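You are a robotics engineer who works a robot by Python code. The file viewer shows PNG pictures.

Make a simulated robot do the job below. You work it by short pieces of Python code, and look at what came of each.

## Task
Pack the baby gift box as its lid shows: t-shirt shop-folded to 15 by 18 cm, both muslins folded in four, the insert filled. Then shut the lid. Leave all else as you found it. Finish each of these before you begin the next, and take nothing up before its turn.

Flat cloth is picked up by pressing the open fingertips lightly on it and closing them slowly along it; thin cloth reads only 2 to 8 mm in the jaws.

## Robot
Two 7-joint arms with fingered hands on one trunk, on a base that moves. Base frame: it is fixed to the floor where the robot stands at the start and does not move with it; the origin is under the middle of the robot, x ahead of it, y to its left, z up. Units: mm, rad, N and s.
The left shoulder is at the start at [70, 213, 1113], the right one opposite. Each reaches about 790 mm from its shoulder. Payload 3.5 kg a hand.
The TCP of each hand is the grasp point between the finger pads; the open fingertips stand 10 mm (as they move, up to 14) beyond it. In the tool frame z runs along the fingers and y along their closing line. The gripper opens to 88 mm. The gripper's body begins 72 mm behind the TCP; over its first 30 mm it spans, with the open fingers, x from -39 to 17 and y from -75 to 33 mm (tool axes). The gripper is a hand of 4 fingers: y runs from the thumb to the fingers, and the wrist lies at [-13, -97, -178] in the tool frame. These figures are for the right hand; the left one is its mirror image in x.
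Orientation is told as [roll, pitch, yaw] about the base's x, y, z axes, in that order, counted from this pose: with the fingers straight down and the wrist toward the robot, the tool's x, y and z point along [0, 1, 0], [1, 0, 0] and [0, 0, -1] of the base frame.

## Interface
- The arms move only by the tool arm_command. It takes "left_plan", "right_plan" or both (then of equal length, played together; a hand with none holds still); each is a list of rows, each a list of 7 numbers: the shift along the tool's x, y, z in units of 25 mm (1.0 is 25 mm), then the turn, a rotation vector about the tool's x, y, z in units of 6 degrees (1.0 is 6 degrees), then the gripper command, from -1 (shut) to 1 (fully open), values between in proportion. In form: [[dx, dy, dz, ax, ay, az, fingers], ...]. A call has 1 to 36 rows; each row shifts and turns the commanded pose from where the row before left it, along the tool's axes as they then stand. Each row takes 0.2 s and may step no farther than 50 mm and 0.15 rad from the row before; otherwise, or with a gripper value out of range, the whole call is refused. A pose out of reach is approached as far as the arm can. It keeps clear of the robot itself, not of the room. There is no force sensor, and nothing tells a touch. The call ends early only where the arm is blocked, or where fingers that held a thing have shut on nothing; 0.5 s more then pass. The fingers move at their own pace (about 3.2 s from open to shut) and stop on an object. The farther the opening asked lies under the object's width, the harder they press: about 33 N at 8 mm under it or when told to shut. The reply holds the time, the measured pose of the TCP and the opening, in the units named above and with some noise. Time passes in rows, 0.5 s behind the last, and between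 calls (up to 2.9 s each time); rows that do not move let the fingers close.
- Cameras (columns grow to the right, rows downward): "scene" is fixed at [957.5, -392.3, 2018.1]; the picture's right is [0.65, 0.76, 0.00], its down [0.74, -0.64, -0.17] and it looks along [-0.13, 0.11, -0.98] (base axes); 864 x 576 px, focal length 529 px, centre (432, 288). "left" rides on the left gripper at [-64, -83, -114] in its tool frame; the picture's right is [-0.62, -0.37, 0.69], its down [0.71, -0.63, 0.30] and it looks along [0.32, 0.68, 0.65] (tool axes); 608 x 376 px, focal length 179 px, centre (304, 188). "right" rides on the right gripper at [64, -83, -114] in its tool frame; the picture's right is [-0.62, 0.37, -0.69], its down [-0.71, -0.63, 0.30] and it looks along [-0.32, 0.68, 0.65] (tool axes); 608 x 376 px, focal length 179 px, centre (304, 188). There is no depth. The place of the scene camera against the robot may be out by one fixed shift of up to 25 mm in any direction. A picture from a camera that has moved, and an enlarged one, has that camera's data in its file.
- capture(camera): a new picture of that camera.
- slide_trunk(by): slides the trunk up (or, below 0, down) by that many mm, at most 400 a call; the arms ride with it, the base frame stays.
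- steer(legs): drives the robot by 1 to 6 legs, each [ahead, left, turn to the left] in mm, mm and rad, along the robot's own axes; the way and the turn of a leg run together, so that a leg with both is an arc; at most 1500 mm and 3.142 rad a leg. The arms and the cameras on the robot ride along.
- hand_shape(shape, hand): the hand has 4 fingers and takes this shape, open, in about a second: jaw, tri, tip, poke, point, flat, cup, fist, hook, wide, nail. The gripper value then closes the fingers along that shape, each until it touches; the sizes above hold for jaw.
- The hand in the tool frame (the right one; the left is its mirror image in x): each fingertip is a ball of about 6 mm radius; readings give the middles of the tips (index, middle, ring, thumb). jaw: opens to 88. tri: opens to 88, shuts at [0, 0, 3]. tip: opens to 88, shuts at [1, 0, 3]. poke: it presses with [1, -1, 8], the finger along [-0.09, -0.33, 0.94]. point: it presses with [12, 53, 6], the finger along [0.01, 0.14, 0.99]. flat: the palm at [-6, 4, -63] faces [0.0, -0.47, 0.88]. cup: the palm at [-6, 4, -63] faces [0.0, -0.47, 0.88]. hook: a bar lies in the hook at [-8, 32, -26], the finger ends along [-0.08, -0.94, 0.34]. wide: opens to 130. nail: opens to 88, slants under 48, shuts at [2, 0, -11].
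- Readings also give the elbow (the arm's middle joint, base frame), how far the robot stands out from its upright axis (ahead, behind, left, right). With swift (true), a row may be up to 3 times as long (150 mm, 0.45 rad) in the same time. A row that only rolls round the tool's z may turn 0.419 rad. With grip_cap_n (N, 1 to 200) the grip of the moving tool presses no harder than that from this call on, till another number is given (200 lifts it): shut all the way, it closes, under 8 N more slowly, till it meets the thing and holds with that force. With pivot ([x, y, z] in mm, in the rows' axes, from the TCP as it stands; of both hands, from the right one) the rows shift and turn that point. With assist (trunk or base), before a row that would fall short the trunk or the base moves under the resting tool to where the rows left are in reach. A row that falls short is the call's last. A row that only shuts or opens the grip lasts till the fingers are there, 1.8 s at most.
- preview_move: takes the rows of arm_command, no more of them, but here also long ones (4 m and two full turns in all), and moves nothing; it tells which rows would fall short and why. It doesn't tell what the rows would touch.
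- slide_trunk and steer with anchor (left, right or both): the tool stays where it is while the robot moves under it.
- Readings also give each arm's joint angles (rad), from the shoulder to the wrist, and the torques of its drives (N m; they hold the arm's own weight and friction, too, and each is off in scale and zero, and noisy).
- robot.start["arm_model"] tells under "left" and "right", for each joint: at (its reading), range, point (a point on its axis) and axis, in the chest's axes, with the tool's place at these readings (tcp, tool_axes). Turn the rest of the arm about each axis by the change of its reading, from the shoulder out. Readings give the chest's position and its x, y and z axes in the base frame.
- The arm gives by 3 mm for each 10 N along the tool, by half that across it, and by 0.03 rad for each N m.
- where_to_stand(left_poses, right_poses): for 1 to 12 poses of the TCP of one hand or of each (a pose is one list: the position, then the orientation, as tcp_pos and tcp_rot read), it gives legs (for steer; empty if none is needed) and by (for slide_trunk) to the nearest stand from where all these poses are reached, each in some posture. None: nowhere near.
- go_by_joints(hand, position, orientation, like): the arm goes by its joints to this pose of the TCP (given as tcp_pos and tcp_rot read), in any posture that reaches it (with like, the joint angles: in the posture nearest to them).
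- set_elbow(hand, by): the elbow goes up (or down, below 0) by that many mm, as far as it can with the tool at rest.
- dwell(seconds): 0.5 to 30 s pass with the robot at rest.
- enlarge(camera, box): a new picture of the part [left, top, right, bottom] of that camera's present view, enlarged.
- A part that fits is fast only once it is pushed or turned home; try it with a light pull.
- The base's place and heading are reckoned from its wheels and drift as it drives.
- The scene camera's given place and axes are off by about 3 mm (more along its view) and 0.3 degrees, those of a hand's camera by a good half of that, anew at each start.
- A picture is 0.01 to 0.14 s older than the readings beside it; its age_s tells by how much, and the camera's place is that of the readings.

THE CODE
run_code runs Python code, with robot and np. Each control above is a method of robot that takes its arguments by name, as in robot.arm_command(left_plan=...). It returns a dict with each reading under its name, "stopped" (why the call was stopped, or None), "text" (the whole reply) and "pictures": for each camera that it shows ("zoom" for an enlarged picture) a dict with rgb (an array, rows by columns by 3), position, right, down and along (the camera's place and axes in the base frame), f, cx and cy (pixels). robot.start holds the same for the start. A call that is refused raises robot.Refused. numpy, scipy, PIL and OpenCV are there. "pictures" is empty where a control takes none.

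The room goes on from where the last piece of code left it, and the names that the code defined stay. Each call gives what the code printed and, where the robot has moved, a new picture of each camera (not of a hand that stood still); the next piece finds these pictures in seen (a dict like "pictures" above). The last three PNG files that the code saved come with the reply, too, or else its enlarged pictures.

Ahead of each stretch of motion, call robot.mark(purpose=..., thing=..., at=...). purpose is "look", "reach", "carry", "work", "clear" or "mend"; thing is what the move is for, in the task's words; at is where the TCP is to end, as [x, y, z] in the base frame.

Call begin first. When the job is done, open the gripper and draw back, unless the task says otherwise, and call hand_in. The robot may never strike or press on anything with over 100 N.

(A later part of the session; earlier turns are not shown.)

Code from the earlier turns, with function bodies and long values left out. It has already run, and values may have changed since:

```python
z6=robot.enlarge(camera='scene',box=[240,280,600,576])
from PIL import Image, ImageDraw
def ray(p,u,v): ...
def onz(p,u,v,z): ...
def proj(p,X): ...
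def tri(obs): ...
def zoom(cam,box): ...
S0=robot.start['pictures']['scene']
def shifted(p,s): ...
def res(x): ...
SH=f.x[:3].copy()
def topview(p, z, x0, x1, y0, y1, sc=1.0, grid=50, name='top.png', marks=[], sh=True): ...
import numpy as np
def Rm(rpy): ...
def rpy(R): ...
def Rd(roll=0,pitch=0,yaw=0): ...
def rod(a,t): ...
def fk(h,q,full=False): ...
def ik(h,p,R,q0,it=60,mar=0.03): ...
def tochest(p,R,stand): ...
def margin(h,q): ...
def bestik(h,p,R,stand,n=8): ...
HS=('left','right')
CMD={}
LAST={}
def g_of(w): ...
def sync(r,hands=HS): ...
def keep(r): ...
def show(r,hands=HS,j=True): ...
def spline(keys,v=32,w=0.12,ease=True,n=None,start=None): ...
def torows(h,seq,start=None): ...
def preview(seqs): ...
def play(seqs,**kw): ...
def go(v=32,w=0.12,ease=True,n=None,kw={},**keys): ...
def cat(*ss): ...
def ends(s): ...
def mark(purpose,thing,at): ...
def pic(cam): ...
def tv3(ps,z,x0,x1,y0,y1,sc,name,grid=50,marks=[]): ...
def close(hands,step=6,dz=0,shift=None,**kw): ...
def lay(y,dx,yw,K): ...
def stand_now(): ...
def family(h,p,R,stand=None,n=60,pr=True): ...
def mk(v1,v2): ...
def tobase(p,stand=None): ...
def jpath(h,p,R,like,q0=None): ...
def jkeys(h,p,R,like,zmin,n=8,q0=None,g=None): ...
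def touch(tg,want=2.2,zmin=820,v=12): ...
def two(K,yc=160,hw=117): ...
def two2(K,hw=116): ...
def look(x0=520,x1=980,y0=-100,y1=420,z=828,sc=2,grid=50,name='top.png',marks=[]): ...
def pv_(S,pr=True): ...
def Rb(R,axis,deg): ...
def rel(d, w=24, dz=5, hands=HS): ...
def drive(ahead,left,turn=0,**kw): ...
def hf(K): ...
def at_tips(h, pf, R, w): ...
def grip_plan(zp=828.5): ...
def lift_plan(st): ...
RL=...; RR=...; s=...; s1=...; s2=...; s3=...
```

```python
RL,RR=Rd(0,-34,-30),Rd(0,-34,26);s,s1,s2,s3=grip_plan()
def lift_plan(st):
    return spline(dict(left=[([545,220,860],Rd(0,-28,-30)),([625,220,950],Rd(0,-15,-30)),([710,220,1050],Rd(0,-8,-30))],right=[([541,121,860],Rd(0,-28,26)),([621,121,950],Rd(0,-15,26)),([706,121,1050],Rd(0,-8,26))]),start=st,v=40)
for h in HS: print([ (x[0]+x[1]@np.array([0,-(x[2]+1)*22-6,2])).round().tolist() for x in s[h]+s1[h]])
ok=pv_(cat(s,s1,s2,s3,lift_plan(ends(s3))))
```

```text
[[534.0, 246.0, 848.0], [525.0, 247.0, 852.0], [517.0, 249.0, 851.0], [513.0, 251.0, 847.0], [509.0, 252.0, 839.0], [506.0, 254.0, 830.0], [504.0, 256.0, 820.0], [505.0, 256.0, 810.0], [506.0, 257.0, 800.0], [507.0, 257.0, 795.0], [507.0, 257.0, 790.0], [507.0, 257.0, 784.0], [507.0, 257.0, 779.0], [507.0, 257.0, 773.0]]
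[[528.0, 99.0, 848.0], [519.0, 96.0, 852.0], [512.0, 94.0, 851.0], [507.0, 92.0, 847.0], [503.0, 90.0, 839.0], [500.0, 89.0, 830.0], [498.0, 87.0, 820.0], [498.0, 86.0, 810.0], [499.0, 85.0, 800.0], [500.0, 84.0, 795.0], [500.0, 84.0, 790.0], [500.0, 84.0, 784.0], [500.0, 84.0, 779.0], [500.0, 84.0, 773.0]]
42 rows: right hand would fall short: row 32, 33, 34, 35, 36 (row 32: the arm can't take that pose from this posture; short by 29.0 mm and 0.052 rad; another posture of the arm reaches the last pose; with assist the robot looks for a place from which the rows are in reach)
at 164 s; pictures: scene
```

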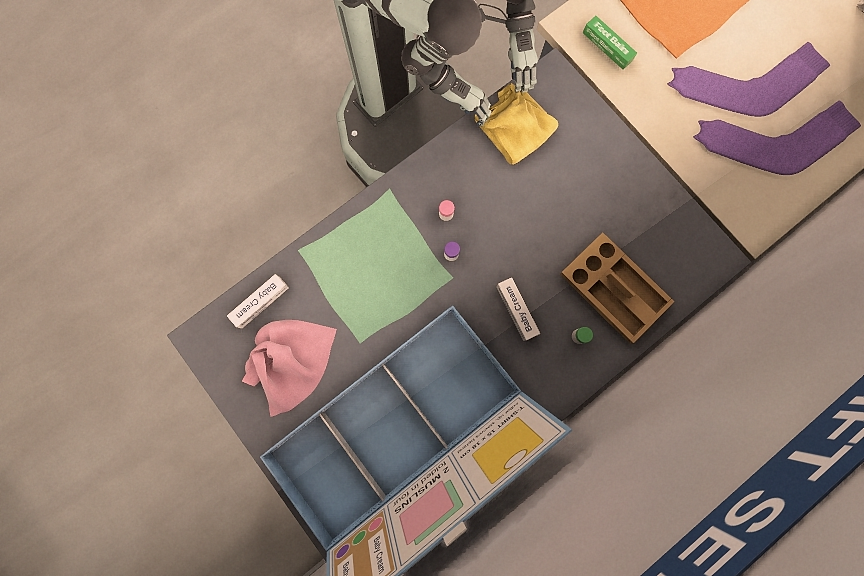

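```python
mark('reach','t-shirt',CMD['right'][0])
r=keep(robot.steer(legs=[[-125,0,0]],anchor='both'));show(r);sync(r)
r=keep(robot.set_elbow(hand='right',by=-220));show(r);sync(r)
s,s1,s2,s3=grip_plan();pv_(cat(s,s1,s2,s3,lift_plan(ends(s3))))
```

```text
t 165.3 stopped None base [178.7, 169.5, -0.008] chest z 1210.0
  left [555.5 235.5 853.2] [ -0.1 -14.8 -27.9] w 25.7 err [-0.5 -0.5  0.2] 0.3
     q [ 1.42  0.62  0.59  2.31 -0.78  1.07 -1.92] tq [ 8.67 -0.55  3.58  2.78 -0.78 -0.25 -0.21] elb [494.1, 540.0, 1150.0]
  right [551.1 107.9 853.6] [  0.  -15.   23.8] w 25.7 err [ 0.1 -0.1  0.6] 0.2
     q [ 1.91 -0.33  0.28  2.32  0.33  1.32  0.18] tq [9.69 1.28 0.44 0.86 0.05 0.43 0.07] elb [520.1, 56.2, 1277.1]
t 168.0 stopped None base [178.6, 169.4, -0.008] chest z 1209.8
  left [556.1 235.  853.2] [  0.  -14.7 -27.9] w 25.7 err [ 0.6 -0.5  0. ] 0.1
     q [ 1.42  0.63  0.59  2.31 -0.78  1.07 -1.93] tq [ 9.21 -0.22  3.48  2.89 -0.78 -0.15 -0.21] elb [493.1, 541.0, 1149.9]
  right [551.9 107.6 853.1] [ -0.1 -14.8  23.8] w 25.7 err [ 0.8 -0.3 -0.5] 0.2
     q [ 1.48  0.4   0.41  2.3  -1.11  1.2  -1.96] tq [10.11  0.2   3.2   2.44 -0.71 -0.24  0.09] elb [520.9, -150.0, 1156.9]
42 rows: every row is in reach
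at 168 s; pictures: scene
```

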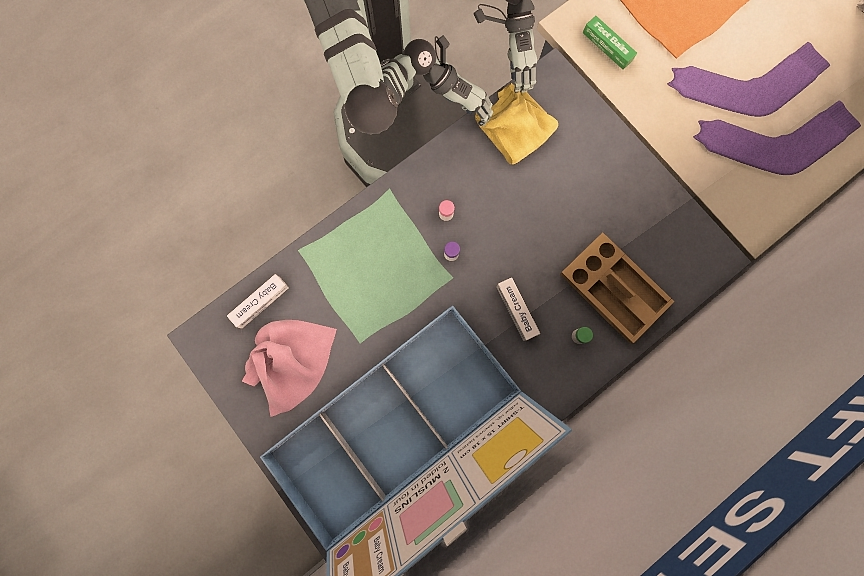

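```python
mark('reach','t-shirt',ends(s)['left'][0]);r=play(s);show(r);print(r['left_fingertips'],r['right_fingertips'])
def tips(r,h):
    return (np.array(r[h+'_tcp_pos'])+np.array(r[h+'_fingertips'])@Rm(r[h+'_tcp_rot']).T).round(1)
print(tips(r,'left'),tips(r,'right'))
A=look(x0=460,x1=800,y0=20,y1=340,sc=3,grid=25,z=850,marks=list(tips(r,'left')[:3])+list(tips(r,'right')[:3]))
```

```text
t 171.0 stopped None base [178.6, 169.4, -0.008] chest z 1210.3
  left [541.3 236.7 824.3] [ -0.1 -34.1 -29.9] w 82.4 err [-0.3 -0.1 -0.2] 0.1
     q [ 0.8   0.73  0.86  2.1  -1.29  0.5  -2.6 ] tq [ 5.99  1.9   2.24  4.29 -0.66 -0.52 -0.23] elb [406.0, 562.1, 1033.9]
  right [535.6 102.3 824.6] [ -0.2 -34.3  26.3] w 85.5 err [-0.8  0.4  0.1] 0.4
     q [ 0.57  0.75  1.11  2.12 -1.25  0.48 -2.73] tq [ 4.48  2.51  2.54  4.27 -0.56 -0.47  0.04] elb [364.0, -227.1, 1006.9]
[[-5.6, 49.5, 2.4], [10.2, 49.0, 3.4], [23.3, 48.8, 0.9], [0.3, -48.8, 2.2]] [[5.5, 48.5, 3.0], [-9.4, 49.3, 3.7], [-24.0, 48.7, -0.5], [-0.7, -48.8, 1.9]]
[[575.2 210.7 850.1]
 [583.2 224.3 848.9]
 [588.4 236.5 850.9]
 [507.5 256.5 795.1]] [[570.6 125.7 849.4]
 [578.1 112.8 849.3]
 [582.   98.5 852.5]
 [500.7  84.3 795.6]]
at 172 s; pictures: scene, right, left, top.png
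```

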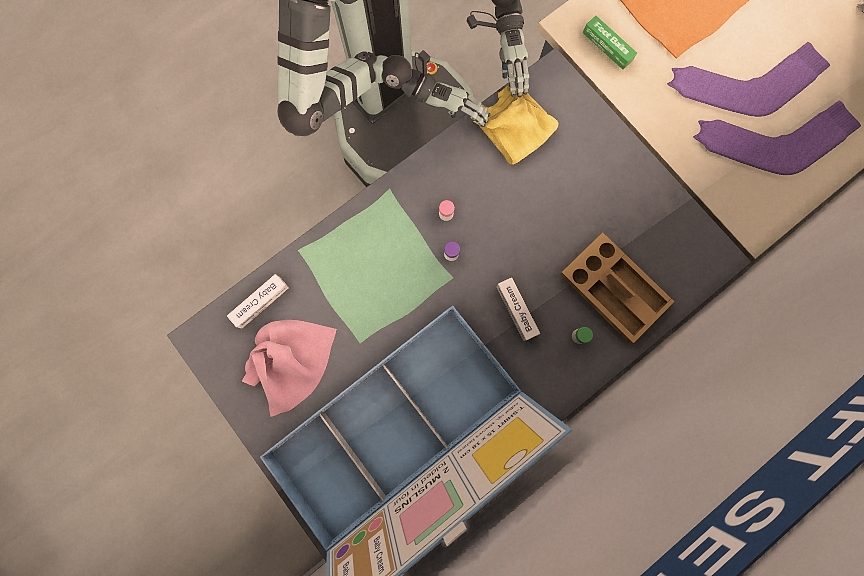

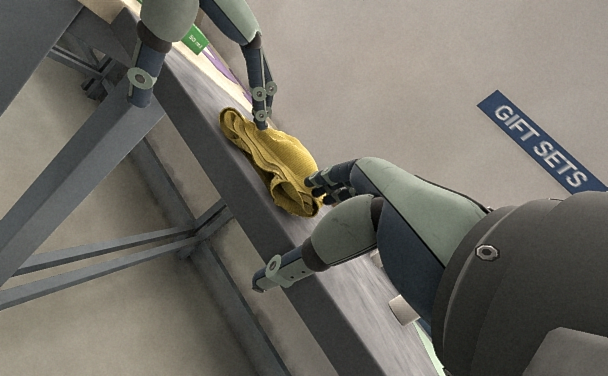

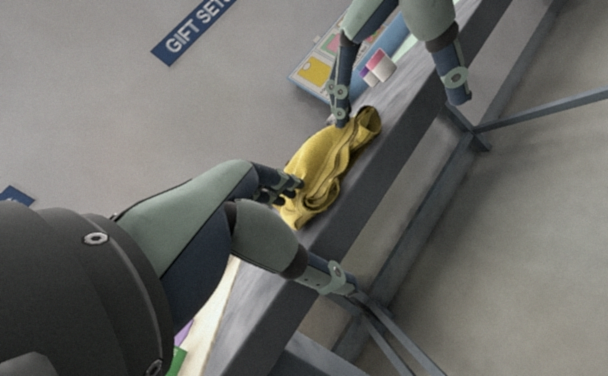

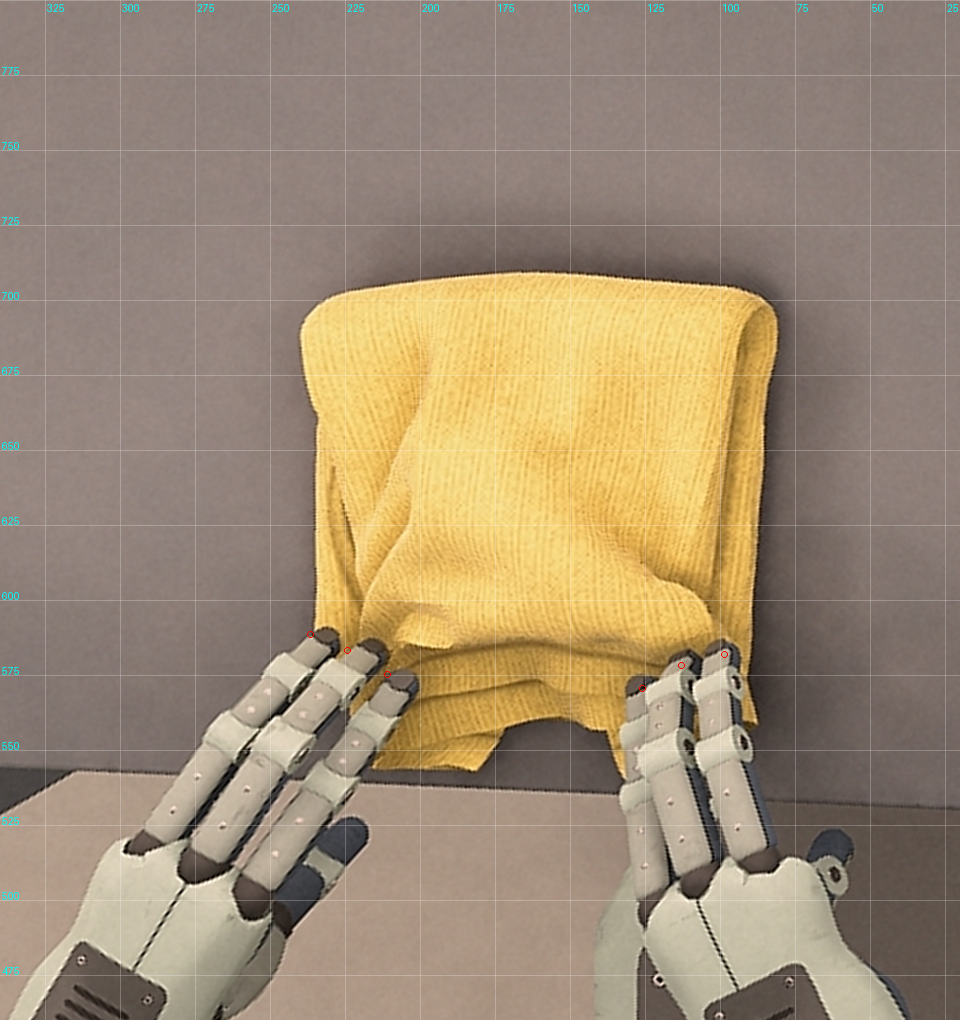

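```python
s,s1,s2,s3=grip_plan(zp=829)
s1=spline(dict(left=[at_tips('left',[580,218,829],RL,88)],right=[at_tips('right',[576,119,829],RR,88)]),v=10)
mark('work','t-shirt',ends(s1)['left'][0]);r=play(s1);show(r);print(tips(r,'left'),tips(r,'right'))
```

```text
t 173.9 stopped None base [178.6, 169.4, -0.008] chest z 1209.4
  left [540.6 237.6 804.5] [ -0.1 -34.3 -29.9] w 82.4 err [-1.  -0.2  1. ] 0.3
     q [ 0.73  0.73  0.92  2.03 -1.25  0.46 -2.56] tq [ 4.28  1.66  1.68  3.49 -0.36 -0.08 -0.29] elb [394.9, 561.0, 1023.1]
  right [535.6 102.3 804. ] [ -0.2 -34.4  26.2] w 81.2 err [-0.8  0.4  0.5] 0.4
     q [ 0.56  0.73  1.1   2.03 -1.24  0.45 -2.67] tq [ 4.8   2.72  1.64  3.68 -0.28 -0.23  0.08] elb [363.0, -222.1, 1001.0]
[[575.4 212.4 831.8]
 [583.4 223.4 832. ]
 [588.4 236.9 833.4]
 [504.1 258.8 774.7]] [[570.6 125.8 830.4]
 [578.7 113.2 830.8]
 [583.1  98.7 832.7]
 [498.9  84.8 775.8]]
at 174 s; pictures: scene, right, left
```

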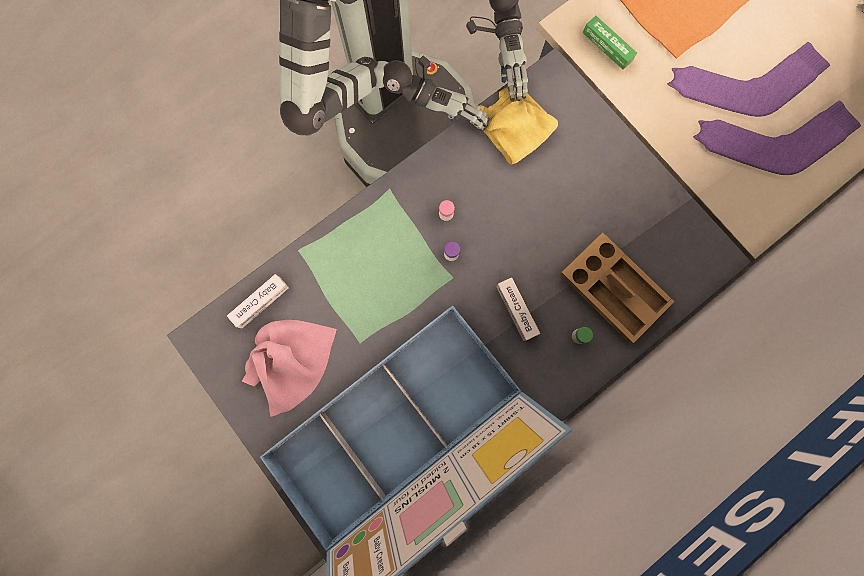

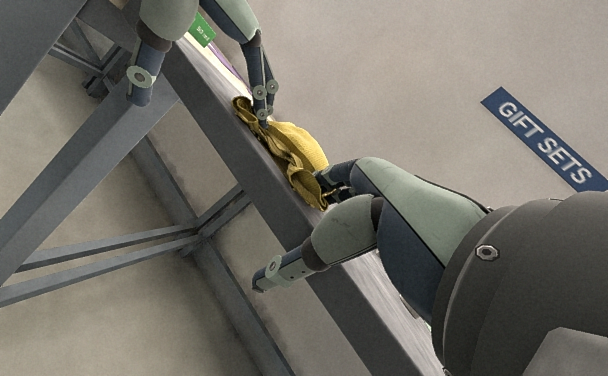

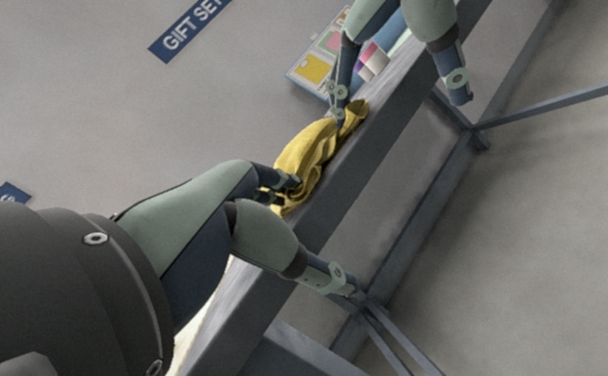

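```python
s2=spline(dict(left=[at_tips('left',[535,219,828.5],RL,88)],right=[at_tips('right',[531,120,828],RR,88)]),v=7)
s3=spline(dict(left=[at_tips('left',[533,219,829],RL,0)],right=[at_tips('right',[529,120,829],RR,0)]),n=17,ease=False,start=ends(s2))
if pv_(cat(s2,s3)):
    mark('work','t-shirt',ends(s2)['left'][0]);r=play(s2);show(r);print(tips(r,'left'),tips(r,'right'))
    A=look(x0=440,x1=780,y0=20,y1=340,sc=3,grid=25,z=835)
```

```text
25 rows: every row is in reach
t 178.6 stopped None base [178.6, 169.4, -0.008] chest z 1210.2
  left [495.8 238.1 806.1] [ -0.2 -34.7 -29.8] w 79.6 err [-0.8 -0.7  3.1] 0.7
     q [ 0.52  0.77  1.02  2.09 -1.28  0.34 -2.73] tq [ 1.3   3.   -0.09  2.78  0.1   0.77 -0.34] elb [351.8, 568.9, 1004.0]
  right [491.6 103.6 806.1] [  0.3 -34.9  25.9] w 85.7 err [0.2 0.7 3.6] 0.9
     q [ 0.34  0.75  1.21  2.09 -1.26  0.33 -2.83] tq [ 0.85  4.4  -0.04  3.27  0.17  0.61 -0.06] elb [318.1, -225.9, 986.0]
[[525.4 214.7 827.6]
 [536.7 225.5 831.8]
 [543.5 237.5 835.2]
 [460.2 257.5 777.3]] [[524.7 125.1 828.3]
 [533.8 114.3 832.3]
 [539.   99.7 835. ]
 [455.   86.4 777.5]]
at 179 s; pictures: scene, right, left, top.png
```

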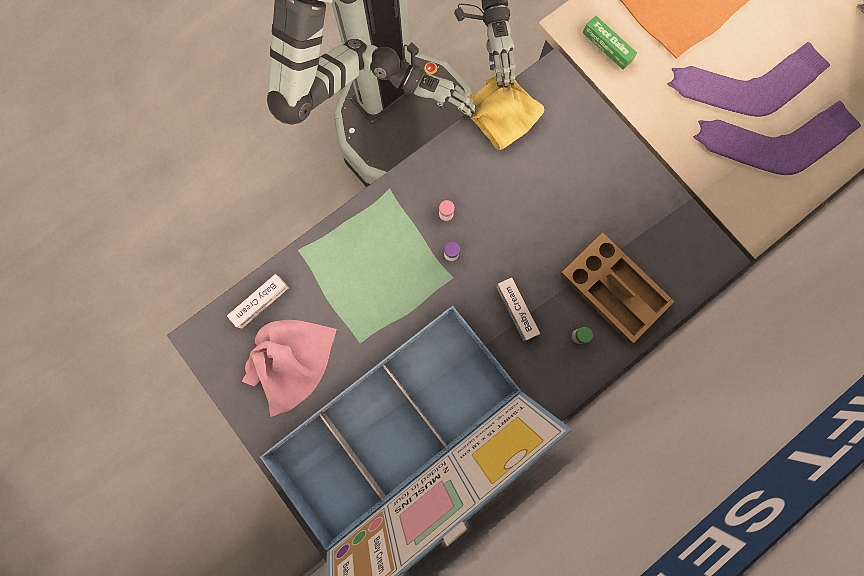

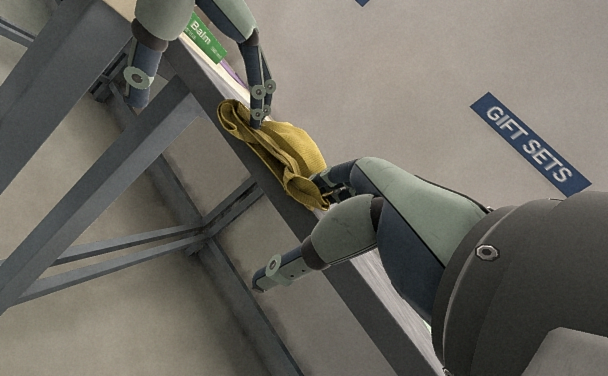

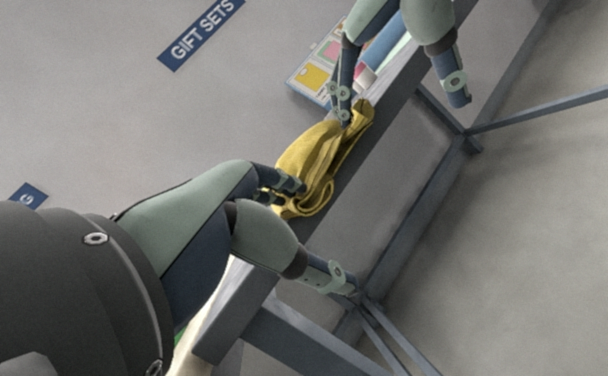

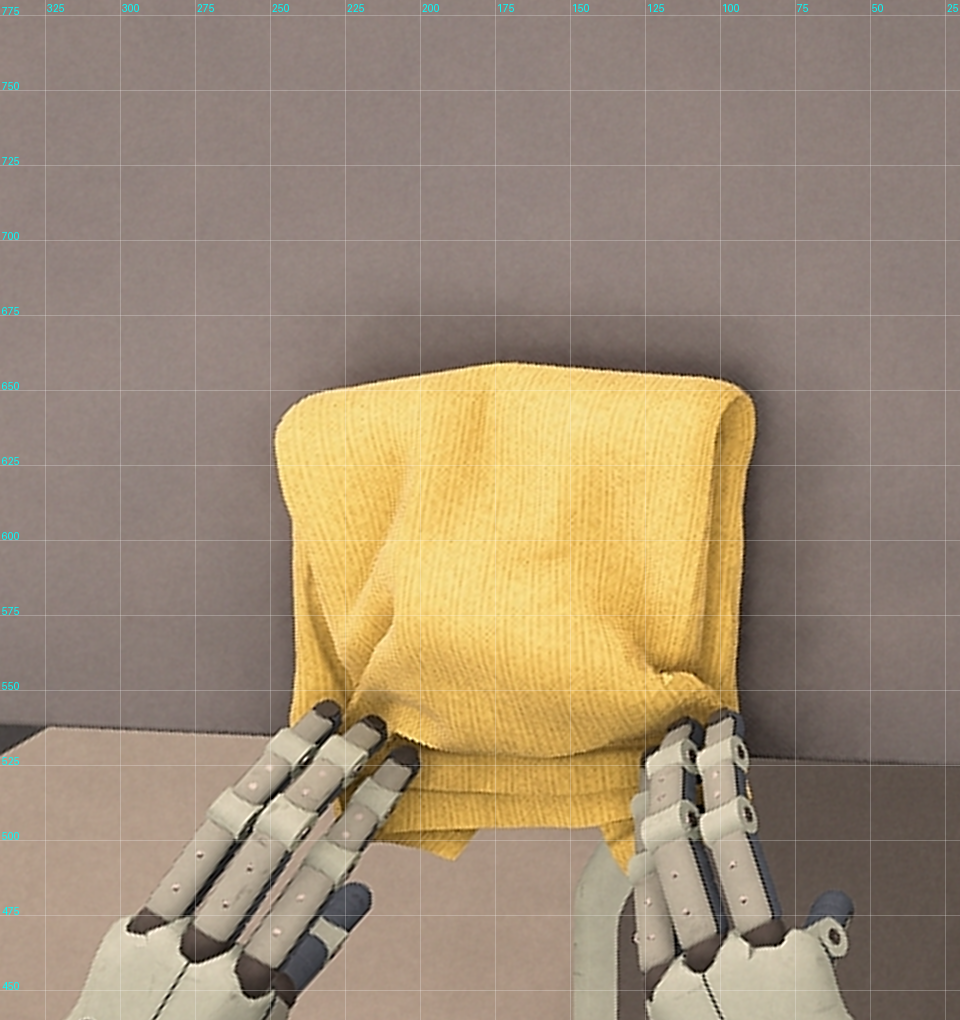

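```python
s3=spline(dict(left=[at_tips('left',[530,219,832],RL,0)],right=[at_tips('right',[526,120,831.5],RR,0)]),n=17,ease=False)
for h in HS: s3[h]+= [s3[h][-1]]*2
mark('reach','t-shirt',ends(s3)['left'][0]);r=play(s3);show(r);print(tips(r,'left'),tips(r,'right'))
a=zoom('left',[250,80,430,260]);b=zoom('right',[180,80,360,260])
```

```text
t 184.3 stopped None base [178.6, 169.4, -0.008] chest z 1210.2
  left [523.  220.6 832.3] [ -0.1 -34.2 -29.9] w 0.0 err [-0.2  0.   1.2] 0.2
     q [ 0.61  0.75  1.06  2.16 -1.24  0.47 -2.76] tq [ 3.44  2.77  1.    3.53 -0.33  0.35 -0.33] elb [373.1, 563.0, 1011.2]
  right [518.9 118.6 832.7] [  0.1 -34.4  26. ] w 0.0 err [-0.2 -0.3  2.1] 0.4
     q [ 0.42  0.72  1.24  2.16 -1.24  0.46 -2.87] tq [ 3.16  3.28  1.09  3.73 -0.14  0.1   0.04] elb [338.1, -219.0, 987.7]
[[524.8 214.1 830.5]
 [533.4 225.1 831.8]
 [534.5 241.2 830.6]
 [514.3 225.9 820.8]] [[521.  125.3 831.4]
 [529.9 112.1 831.9]
 [528.4  98.  833.5]
 [510.1 114.8 823.1]]
at 185 s; pictures: scene, right, left, 257_zoom.png, 258_zoom.png
```

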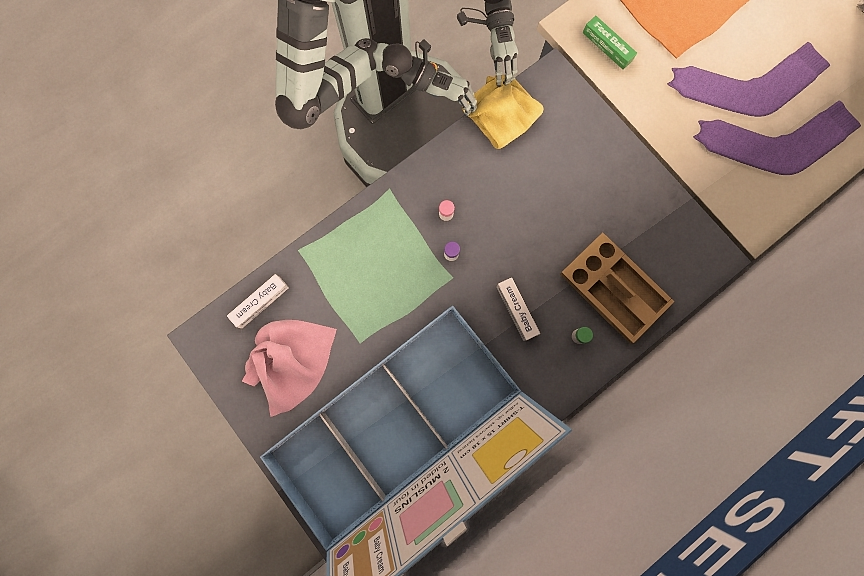

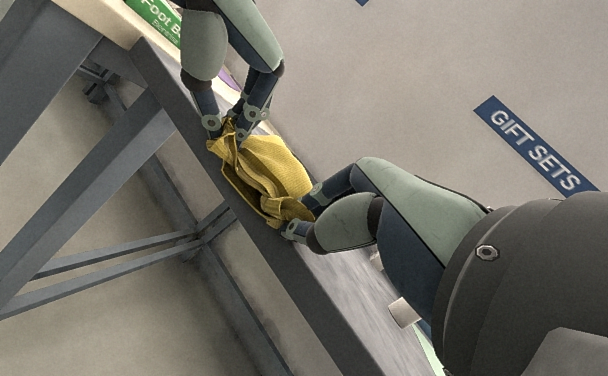

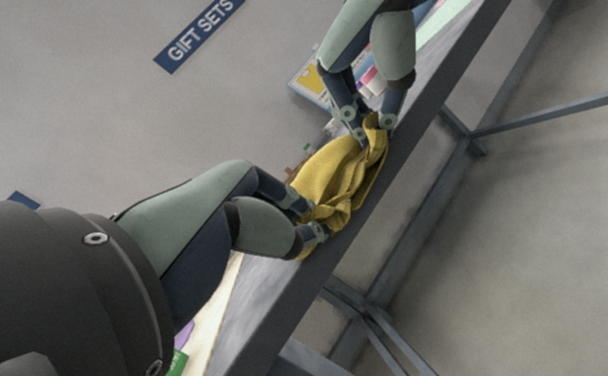

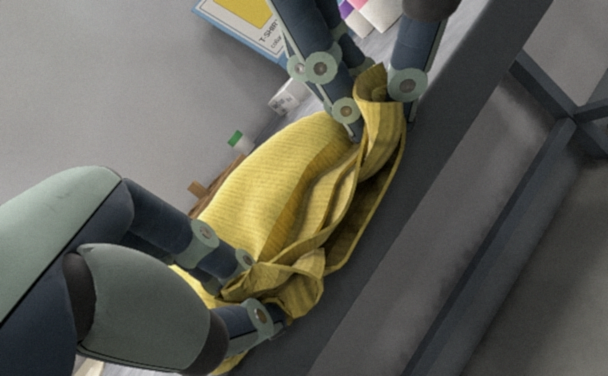

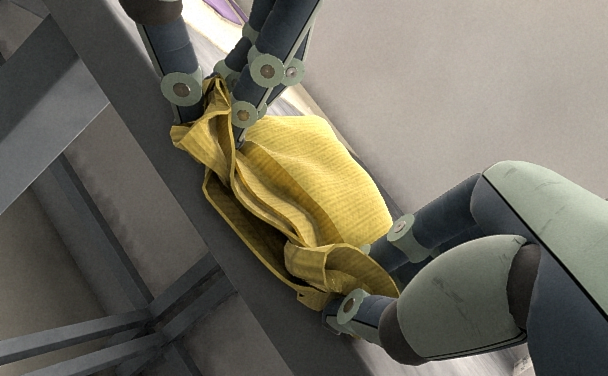

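```python
a=zoom('left',[345,100,425,180]);b=zoom('right',[190,105,270,185]);c=zoom('right',[250,180,330,260]);d=zoom('left',[285,185,365,265])
Image.fromarray(np.vstack([np.hstack([a['rgb'],b['rgb']]),np.hstack([c['rgb'],d['rgb']])])).save('lr.png')
```

```text
at 186 s; pictures: lr.png
```

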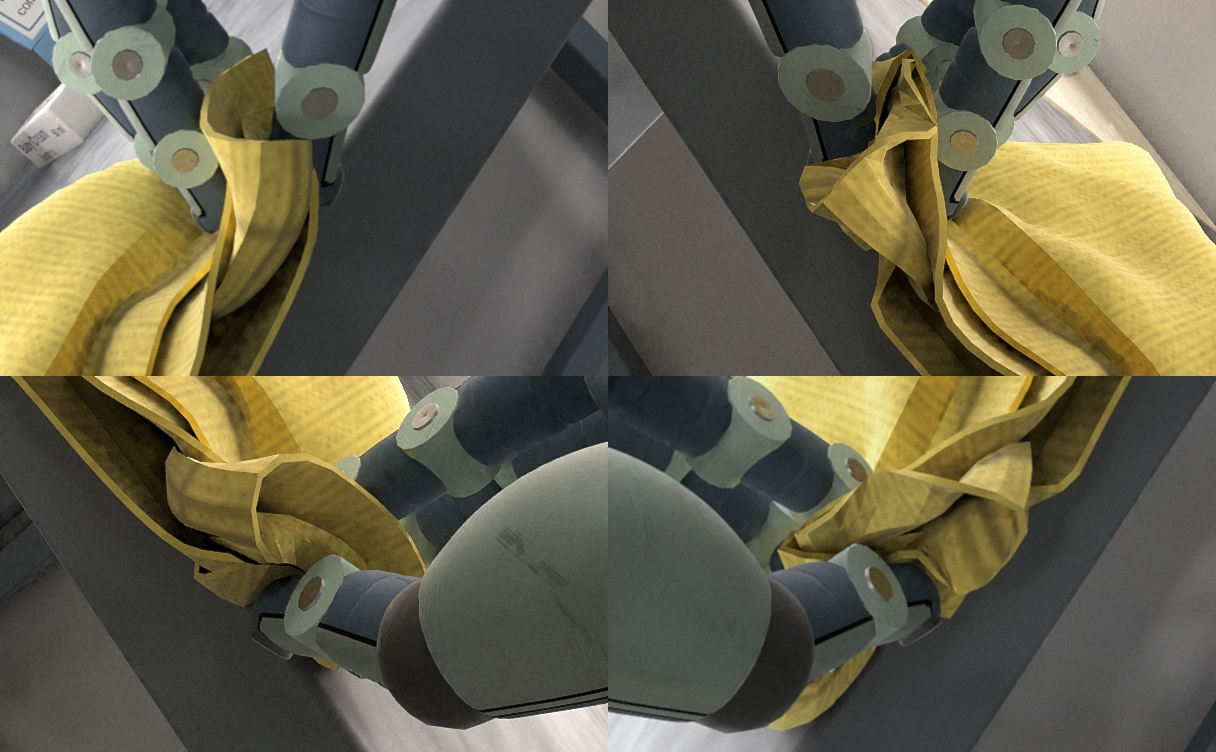

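```python
pl,pr=CMD['left'][0],CMD['right'][0]
s=spline(dict(left=[(pl+[-3,0,8],None),(pl+[-1,0,36],Rd(0,-32,-30))],right=[(pr+[-3,0,8],None),(pr+[-1,0,36],Rd(0,-32,26))]),v=6)
if pv_(s):
    mark('carry','t-shirt',ends(s)['left'][0]);r=play(s);show(r);print(r['left_fingertips'],r['right_fingertips'])
    a=zoom('left',[250,80,430,290]);b=zoom('right',[180,80,360,290])
```

```text
8 rows: every row is in reach
t 189.0 stopped None base [178.6, 169.4, -0.008] chest z 1210.2
  left [522.1 221.8 866.4] [  0.1 -32.3 -30.1] w 0.0 err [-0.1  1.2 -0.7] 0.3
     q [ 0.64  0.78  1.07  2.32 -1.27  0.57 -2.87] tq [ 5.    2.24  2.2   4.5  -0.35 -0.64 -0.23] elb [377.1, 569.9, 1020.2]
  right [517.7 118.2 866.8] [  0.  -32.4  26.1] w 0.0 err [-0.4 -0.7  0.2] 0.4
     q [ 0.45  0.73  1.26  2.32 -1.28  0.56 -3.01] tq [ 3.9   2.58  2.12  5.03 -0.2  -0.59  0.04] elb [341.9, -222.1, 991.9]
[[-5.7, 4.4, 4.1], [10.3, 2.2, 2.9], [22.7, -0.6, -0.3], [0.0, -9.9, 2.8]] [[5.7, 4.1, 4.1], [-9.3, 4.8, 4.1], [-24.0, -1.2, -1.1], [-0.3, -7.7, 3.1]]
at 190 s; pictures: scene, right, left, 266_zoom.png, 267_zoom.png
```

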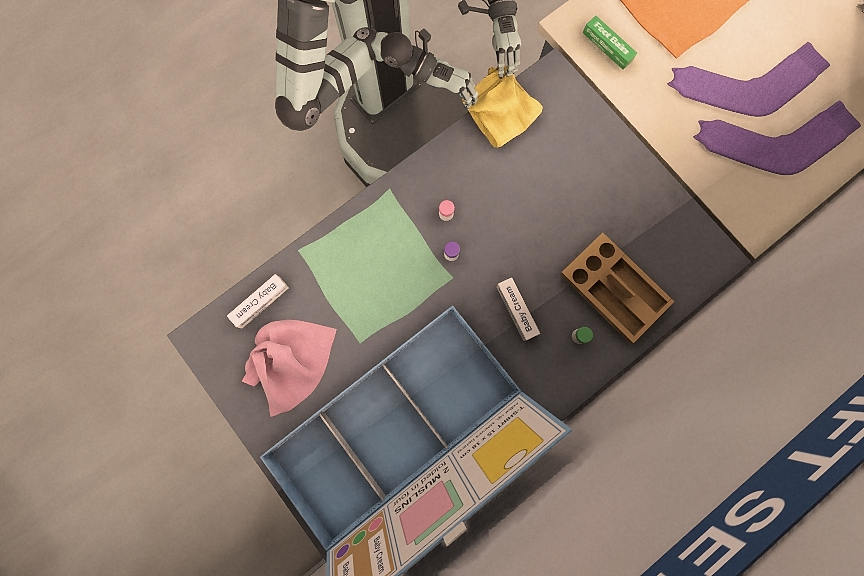

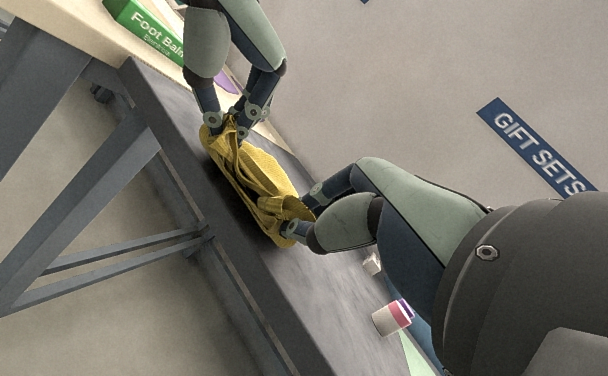

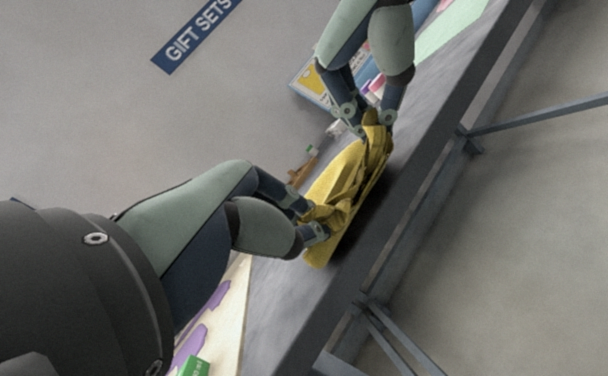

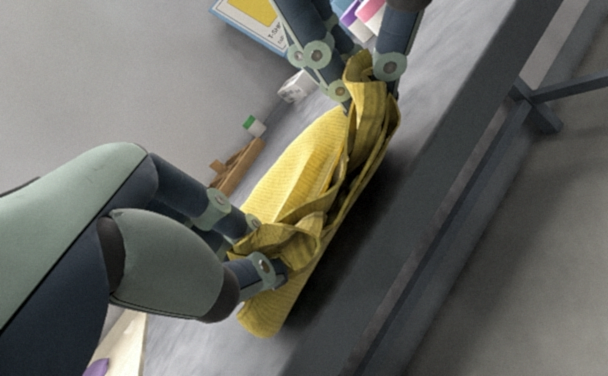

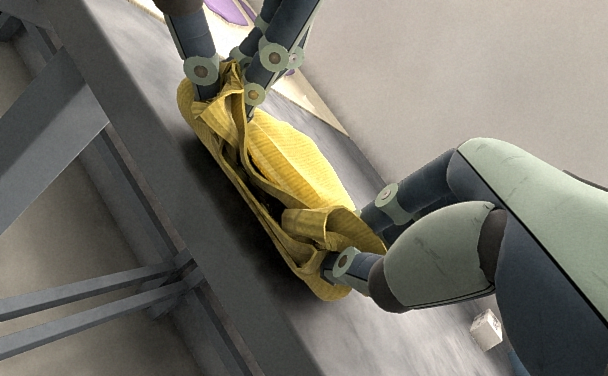

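```python
s=spline(dict(left=[([560,220.5,925],Rd(0,-22,-30)),([625,220.5,1000],Rd(0,-12,-30)),([690,220.5,1080],Rd(0,-5,-30))],right=[([556,119,925],Rd(0,-22,26)),([621,119,1000],Rd(0,-12,26)),([686,119,1080],Rd(0,-5,26))]),v=20)
if pv_(s):
    mark('carry','t-shirt',ends(s)['left'][0]);r=play(s);show(r)
```

```text
16 rows: right hand would fall short: row 6, 7, 8, 9, 10, 11 (row 6: joint 4 at its end (1 is at the shoulder); short by 16.0 mm and 0.035 rad; another posture of the arm reaches the last pose; with assist the robot looks for a place from which the rows are in reach)
at 190 s; pictures: scene
```

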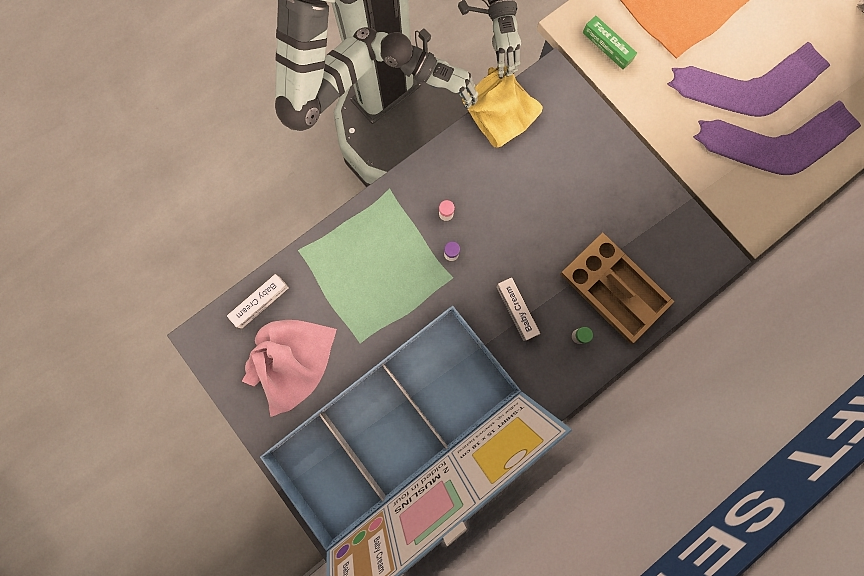

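```python
s=spline(dict(left=[([575,220.5,915],Rd(0,-22,-30)),([655,220.5,995],Rd(0,-12,-30)),([715,220.5,1080],Rd(0,-5,-30))],right=[([571,119,915],Rd(0,-22,26)),([651,119,995],Rd(0,-12,26)),([711,119,1080],Rd(0,-5,26))]),v=20)
if pv_(s):
    mark('carry','t-shirt',ends(s)['left'][0]);r=play(s);show(r)
```

```text
16 rows: every row is in reach
t 194.5 stopped None base [178.6, 169.4, -0.008] chest z 1211.1
  left [ 715.5  221.7 1079.7] [  0.   -5.1 -30. ] w 0.0 err [ 0.5  1.2 -0.3] 0.1
     q [ 1.99  0.58  1.37  1.87  0.98  0.18 -0.78] tq [12.48 -0.89  5.98 -1.69 -0.58  0.51 -0.27] elb [493.2, 518.9, 1313.1]
  right [ 709.8  118.7 1080.8] [ 0.1 -5.1 26. ] w 0.0 err [-1.2 -0.3  0.8] 0.2
     q [ 1.82  0.56  1.64  1.87  1.21  0.3  -0.74] tq [13.05  1.01  6.12 -1.15 -0.41  0.41  0.03] elb [506.0, -175.8, 1278.0]
at 195 s; pictures: scene, right, left
```

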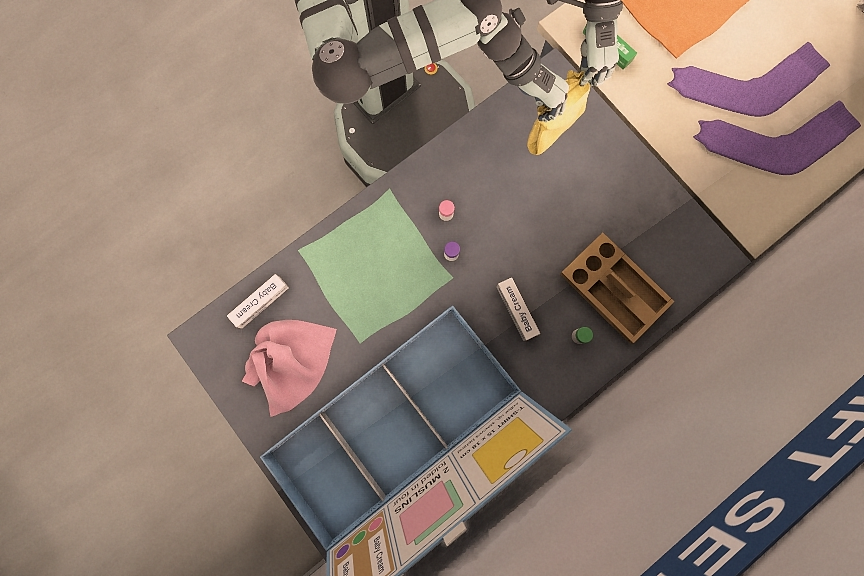

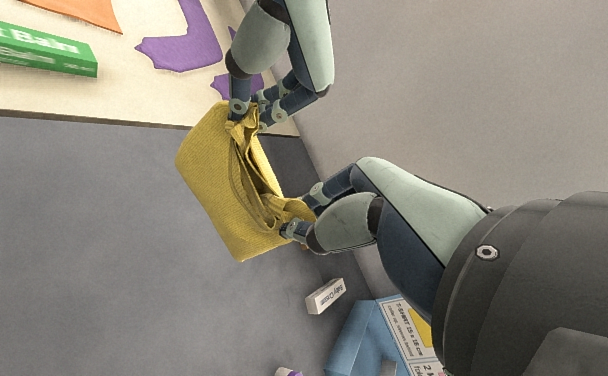

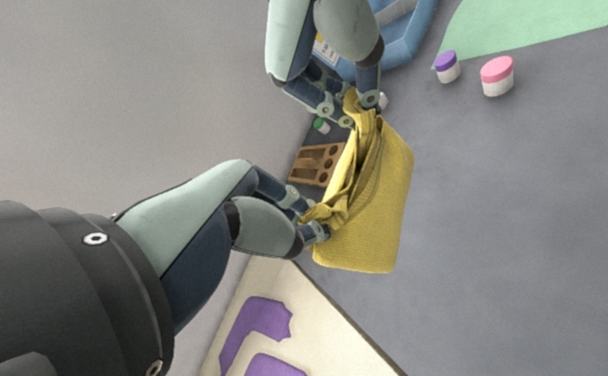

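```python
Lp,Rp=seen['left'],seen['right']
print(tri([(Rp,176,163),(Lp,392,272)]),tri([(Rp,240,262),(Lp,414,160)]))
Ss=shifted(S0,SH)
for z in (100,200,300,400): print(z,onz(Ss,300,110,z).round(),onz(Ss,345,82,z).round(),(onz(Ss,378,132,z)-onz(Ss,300,110,z)).round())
print(LAST['stands out'])
a=zoom('scene',[280,0,500,190])
```

```text
(array([704.7, 247.6, 930.9]), array([1.2, 1.2])) (array([731.8,  86.1, 923.5]), array([2.2, 2.2]))
100 [-174.  -91.  100.] [-151.  118.  100.] [271. 172.  -0.]
200 [-115. -107.  200.] [-94.  91. 200.] [256. 163.   0.]
300 [ -57. -122.  300.] [-36.  65. 300.] [242. 154.   0.]
400 [   2. -137.  400.] [ 21.  39. 400.] [228. 145.   0.]
[570.0, 260.0, 420.0, 400.0]
at 198 s; pictures: 274_zoom.png
```

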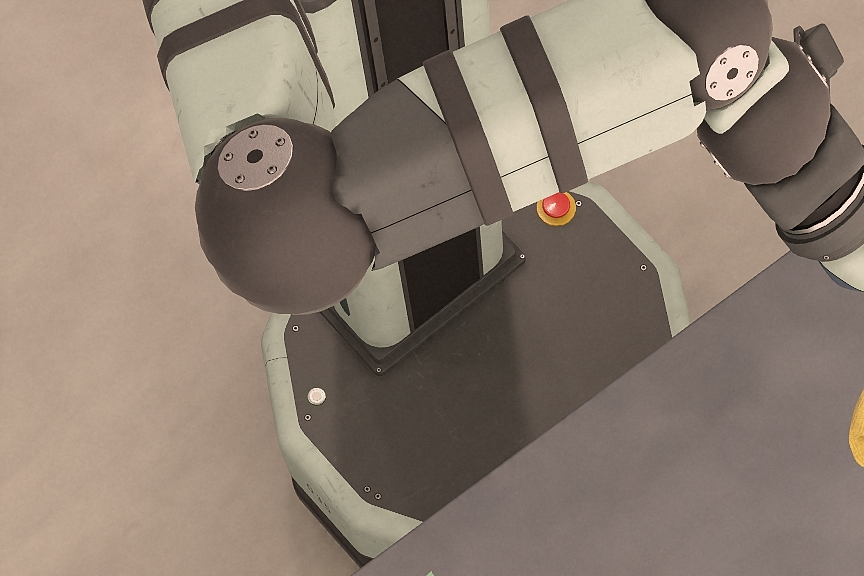

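```python
mark('carry','t-shirt',[925,-297,1080])
r=drive(215,-518)
```

```text
t 202.3 stopped None base [388.9, -335.4, -0.021] chest z 1211.1
  left [ 926.4 -289.5 1079.5] [  0.   -5.  -30.7] w 0.0 err [0. 0. 0.] 0.0
  right [ 920.  -393.2 1080.4] [ 0.1 -5.2 25.2] w 0.0 err [0. 0. 0.] 0.0
at 203 s; pictures: scene, right, left
```

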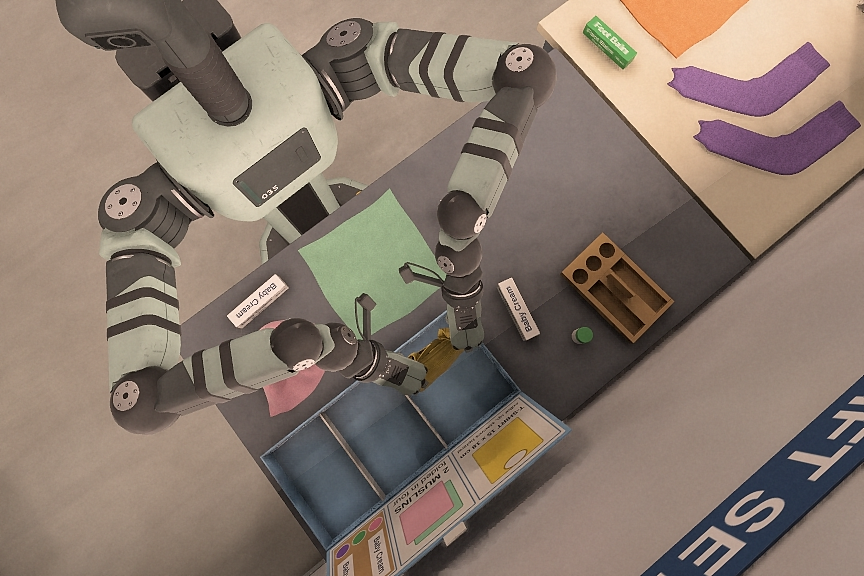

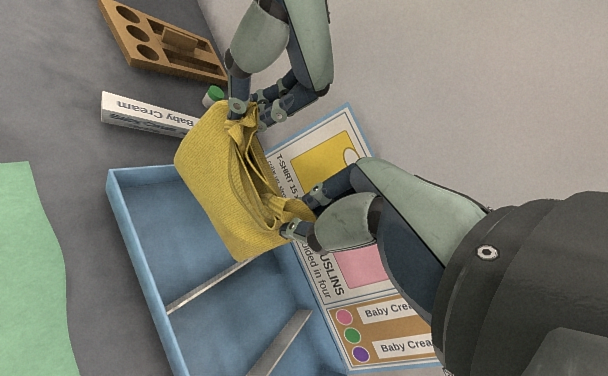

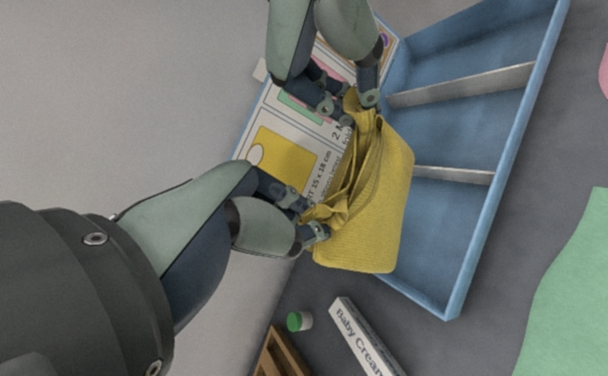

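```python
Lp,Rp=seen['left'],seen['right']
a=zoom('right',[310,270,470,376])
tv3([(Lp,False),(Rp,False),(z6['pictures']['zoom'],True)],888,830,1130,-800,-200,1.6,'cmp.png',grid=25)
print(tri([(Rp,107,170),(Lp,445,321)]),tri([(Rp,166,309),(Lp,495,175)]))
```

```text
(array([ 865.6, -230.1,  857.3]), array([0.3, 0.3])) (array([ 859.4, -431.9,  867.8]), array([0.8, 0.8]))
at 206 s; pictures: cmp.png
```

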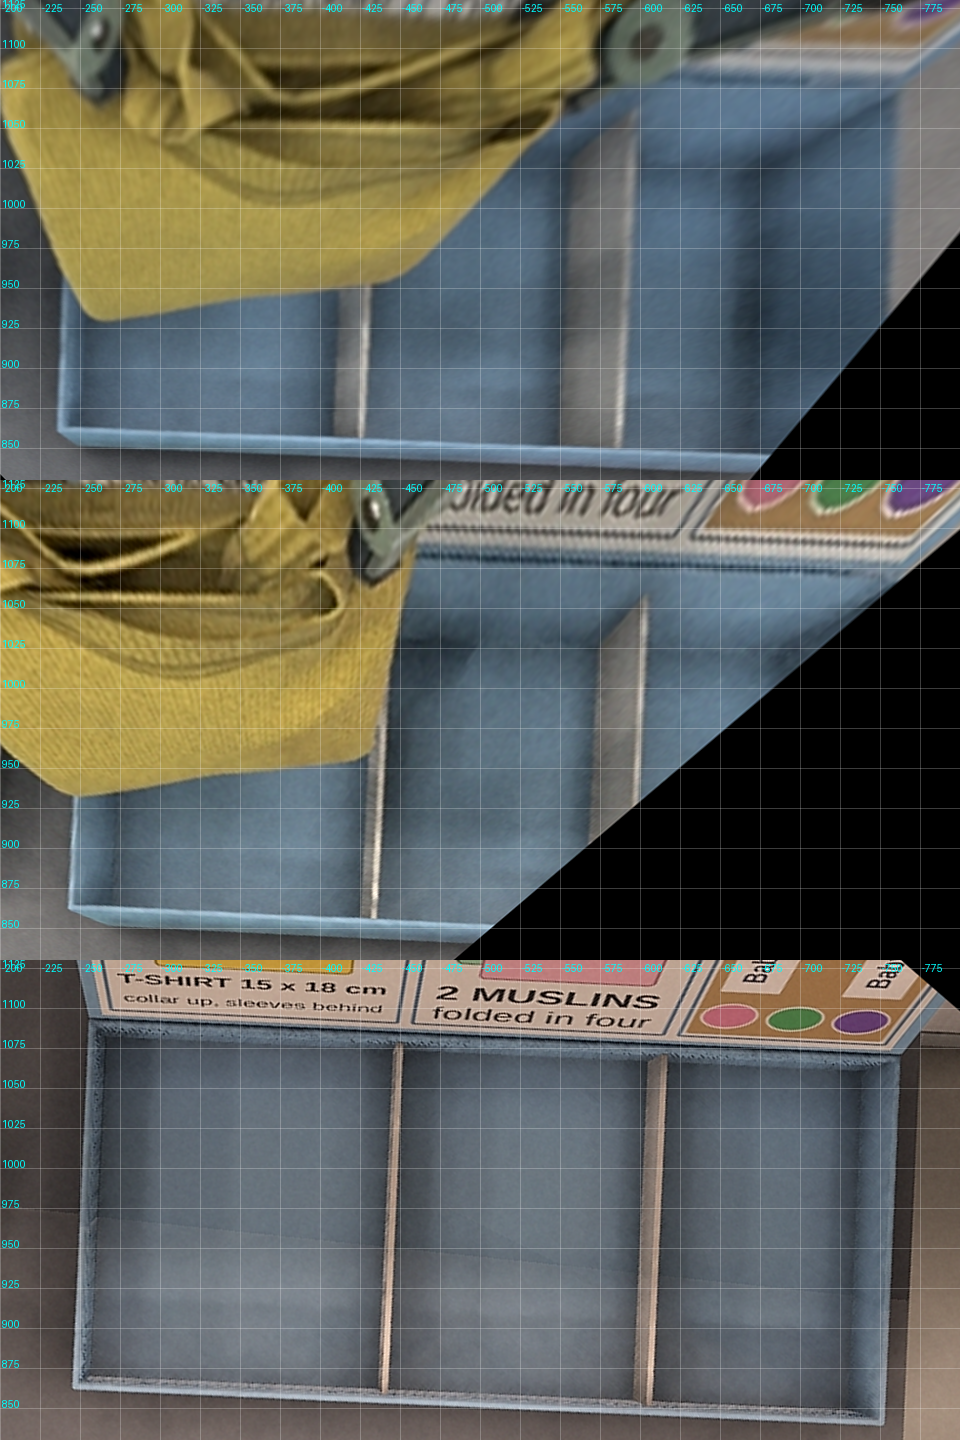

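```python
a=zoom('right',[315,265,455,376])
```

```text
at 209 s; pictures: 278_zoom.png
```

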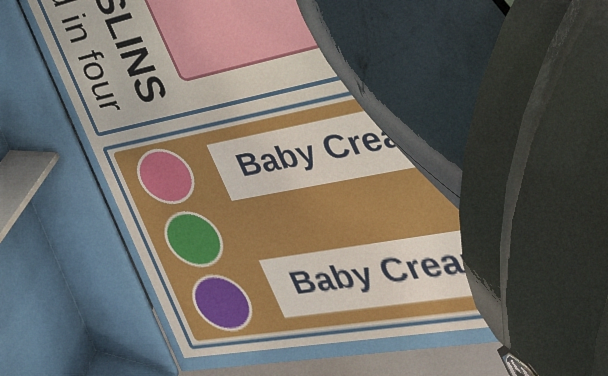

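```python
def boxy(x): return -339-(x-864)*0.044
def bx(K,hw=51.5): return dict(left=[([x+2,boxy(x)+hw,z],Rd(0,p,-2.5-yw)) for x,z,p,yw in K],right=[([x-2,boxy(x)-hw,z],Rd(0,p,-2.5+yw)) for x,z,p,yw in K])
s=spline(bx([(900,1055,-5,28),(897,1000,-5,28),(915,980,-5,28),(972,950,-8,26),(1015,905,-13,23)]),v=16)
s2=spline(bx([(1036,873,-16,22)]),v=12,start=ends(s))
if pv_(cat(s,s2)):
    mark('carry','t-shirt',ends(s2)['left'][0]);r=play(s);show(r)
```

```text
22 rows: every row is in reach
t 213.1 stopped None base [389.0, -335.5, -0.021] chest z 1211.5
  left [1016.7 -294.5  904.7] [  0.  -13.3 -25.4] w 0.0 err [-0.3 -0.4 -0.3] 0.3
     q [ 1.55  0.46  1.18  1.49  0.39  0.44 -1.15] tq [14.74 -0.57  6.19 -0.71 -0.95  0.36 -0.26] elb [741.0, -19.7, 1195.0]
  right [1012.8 -396.2  905.3] [  0.1 -12.7  20.6] w 0.0 err [-0.2  0.9  0.3] 0.3
     q [ 1.42  0.49  1.4   1.49  0.51  0.54 -1.23] tq [14.04  0.29  6.14  0.24 -1.06  0.2  -0.04] elb [725.0, -668.1, 1166.0]
at 213 s; pictures: scene, right, left
```

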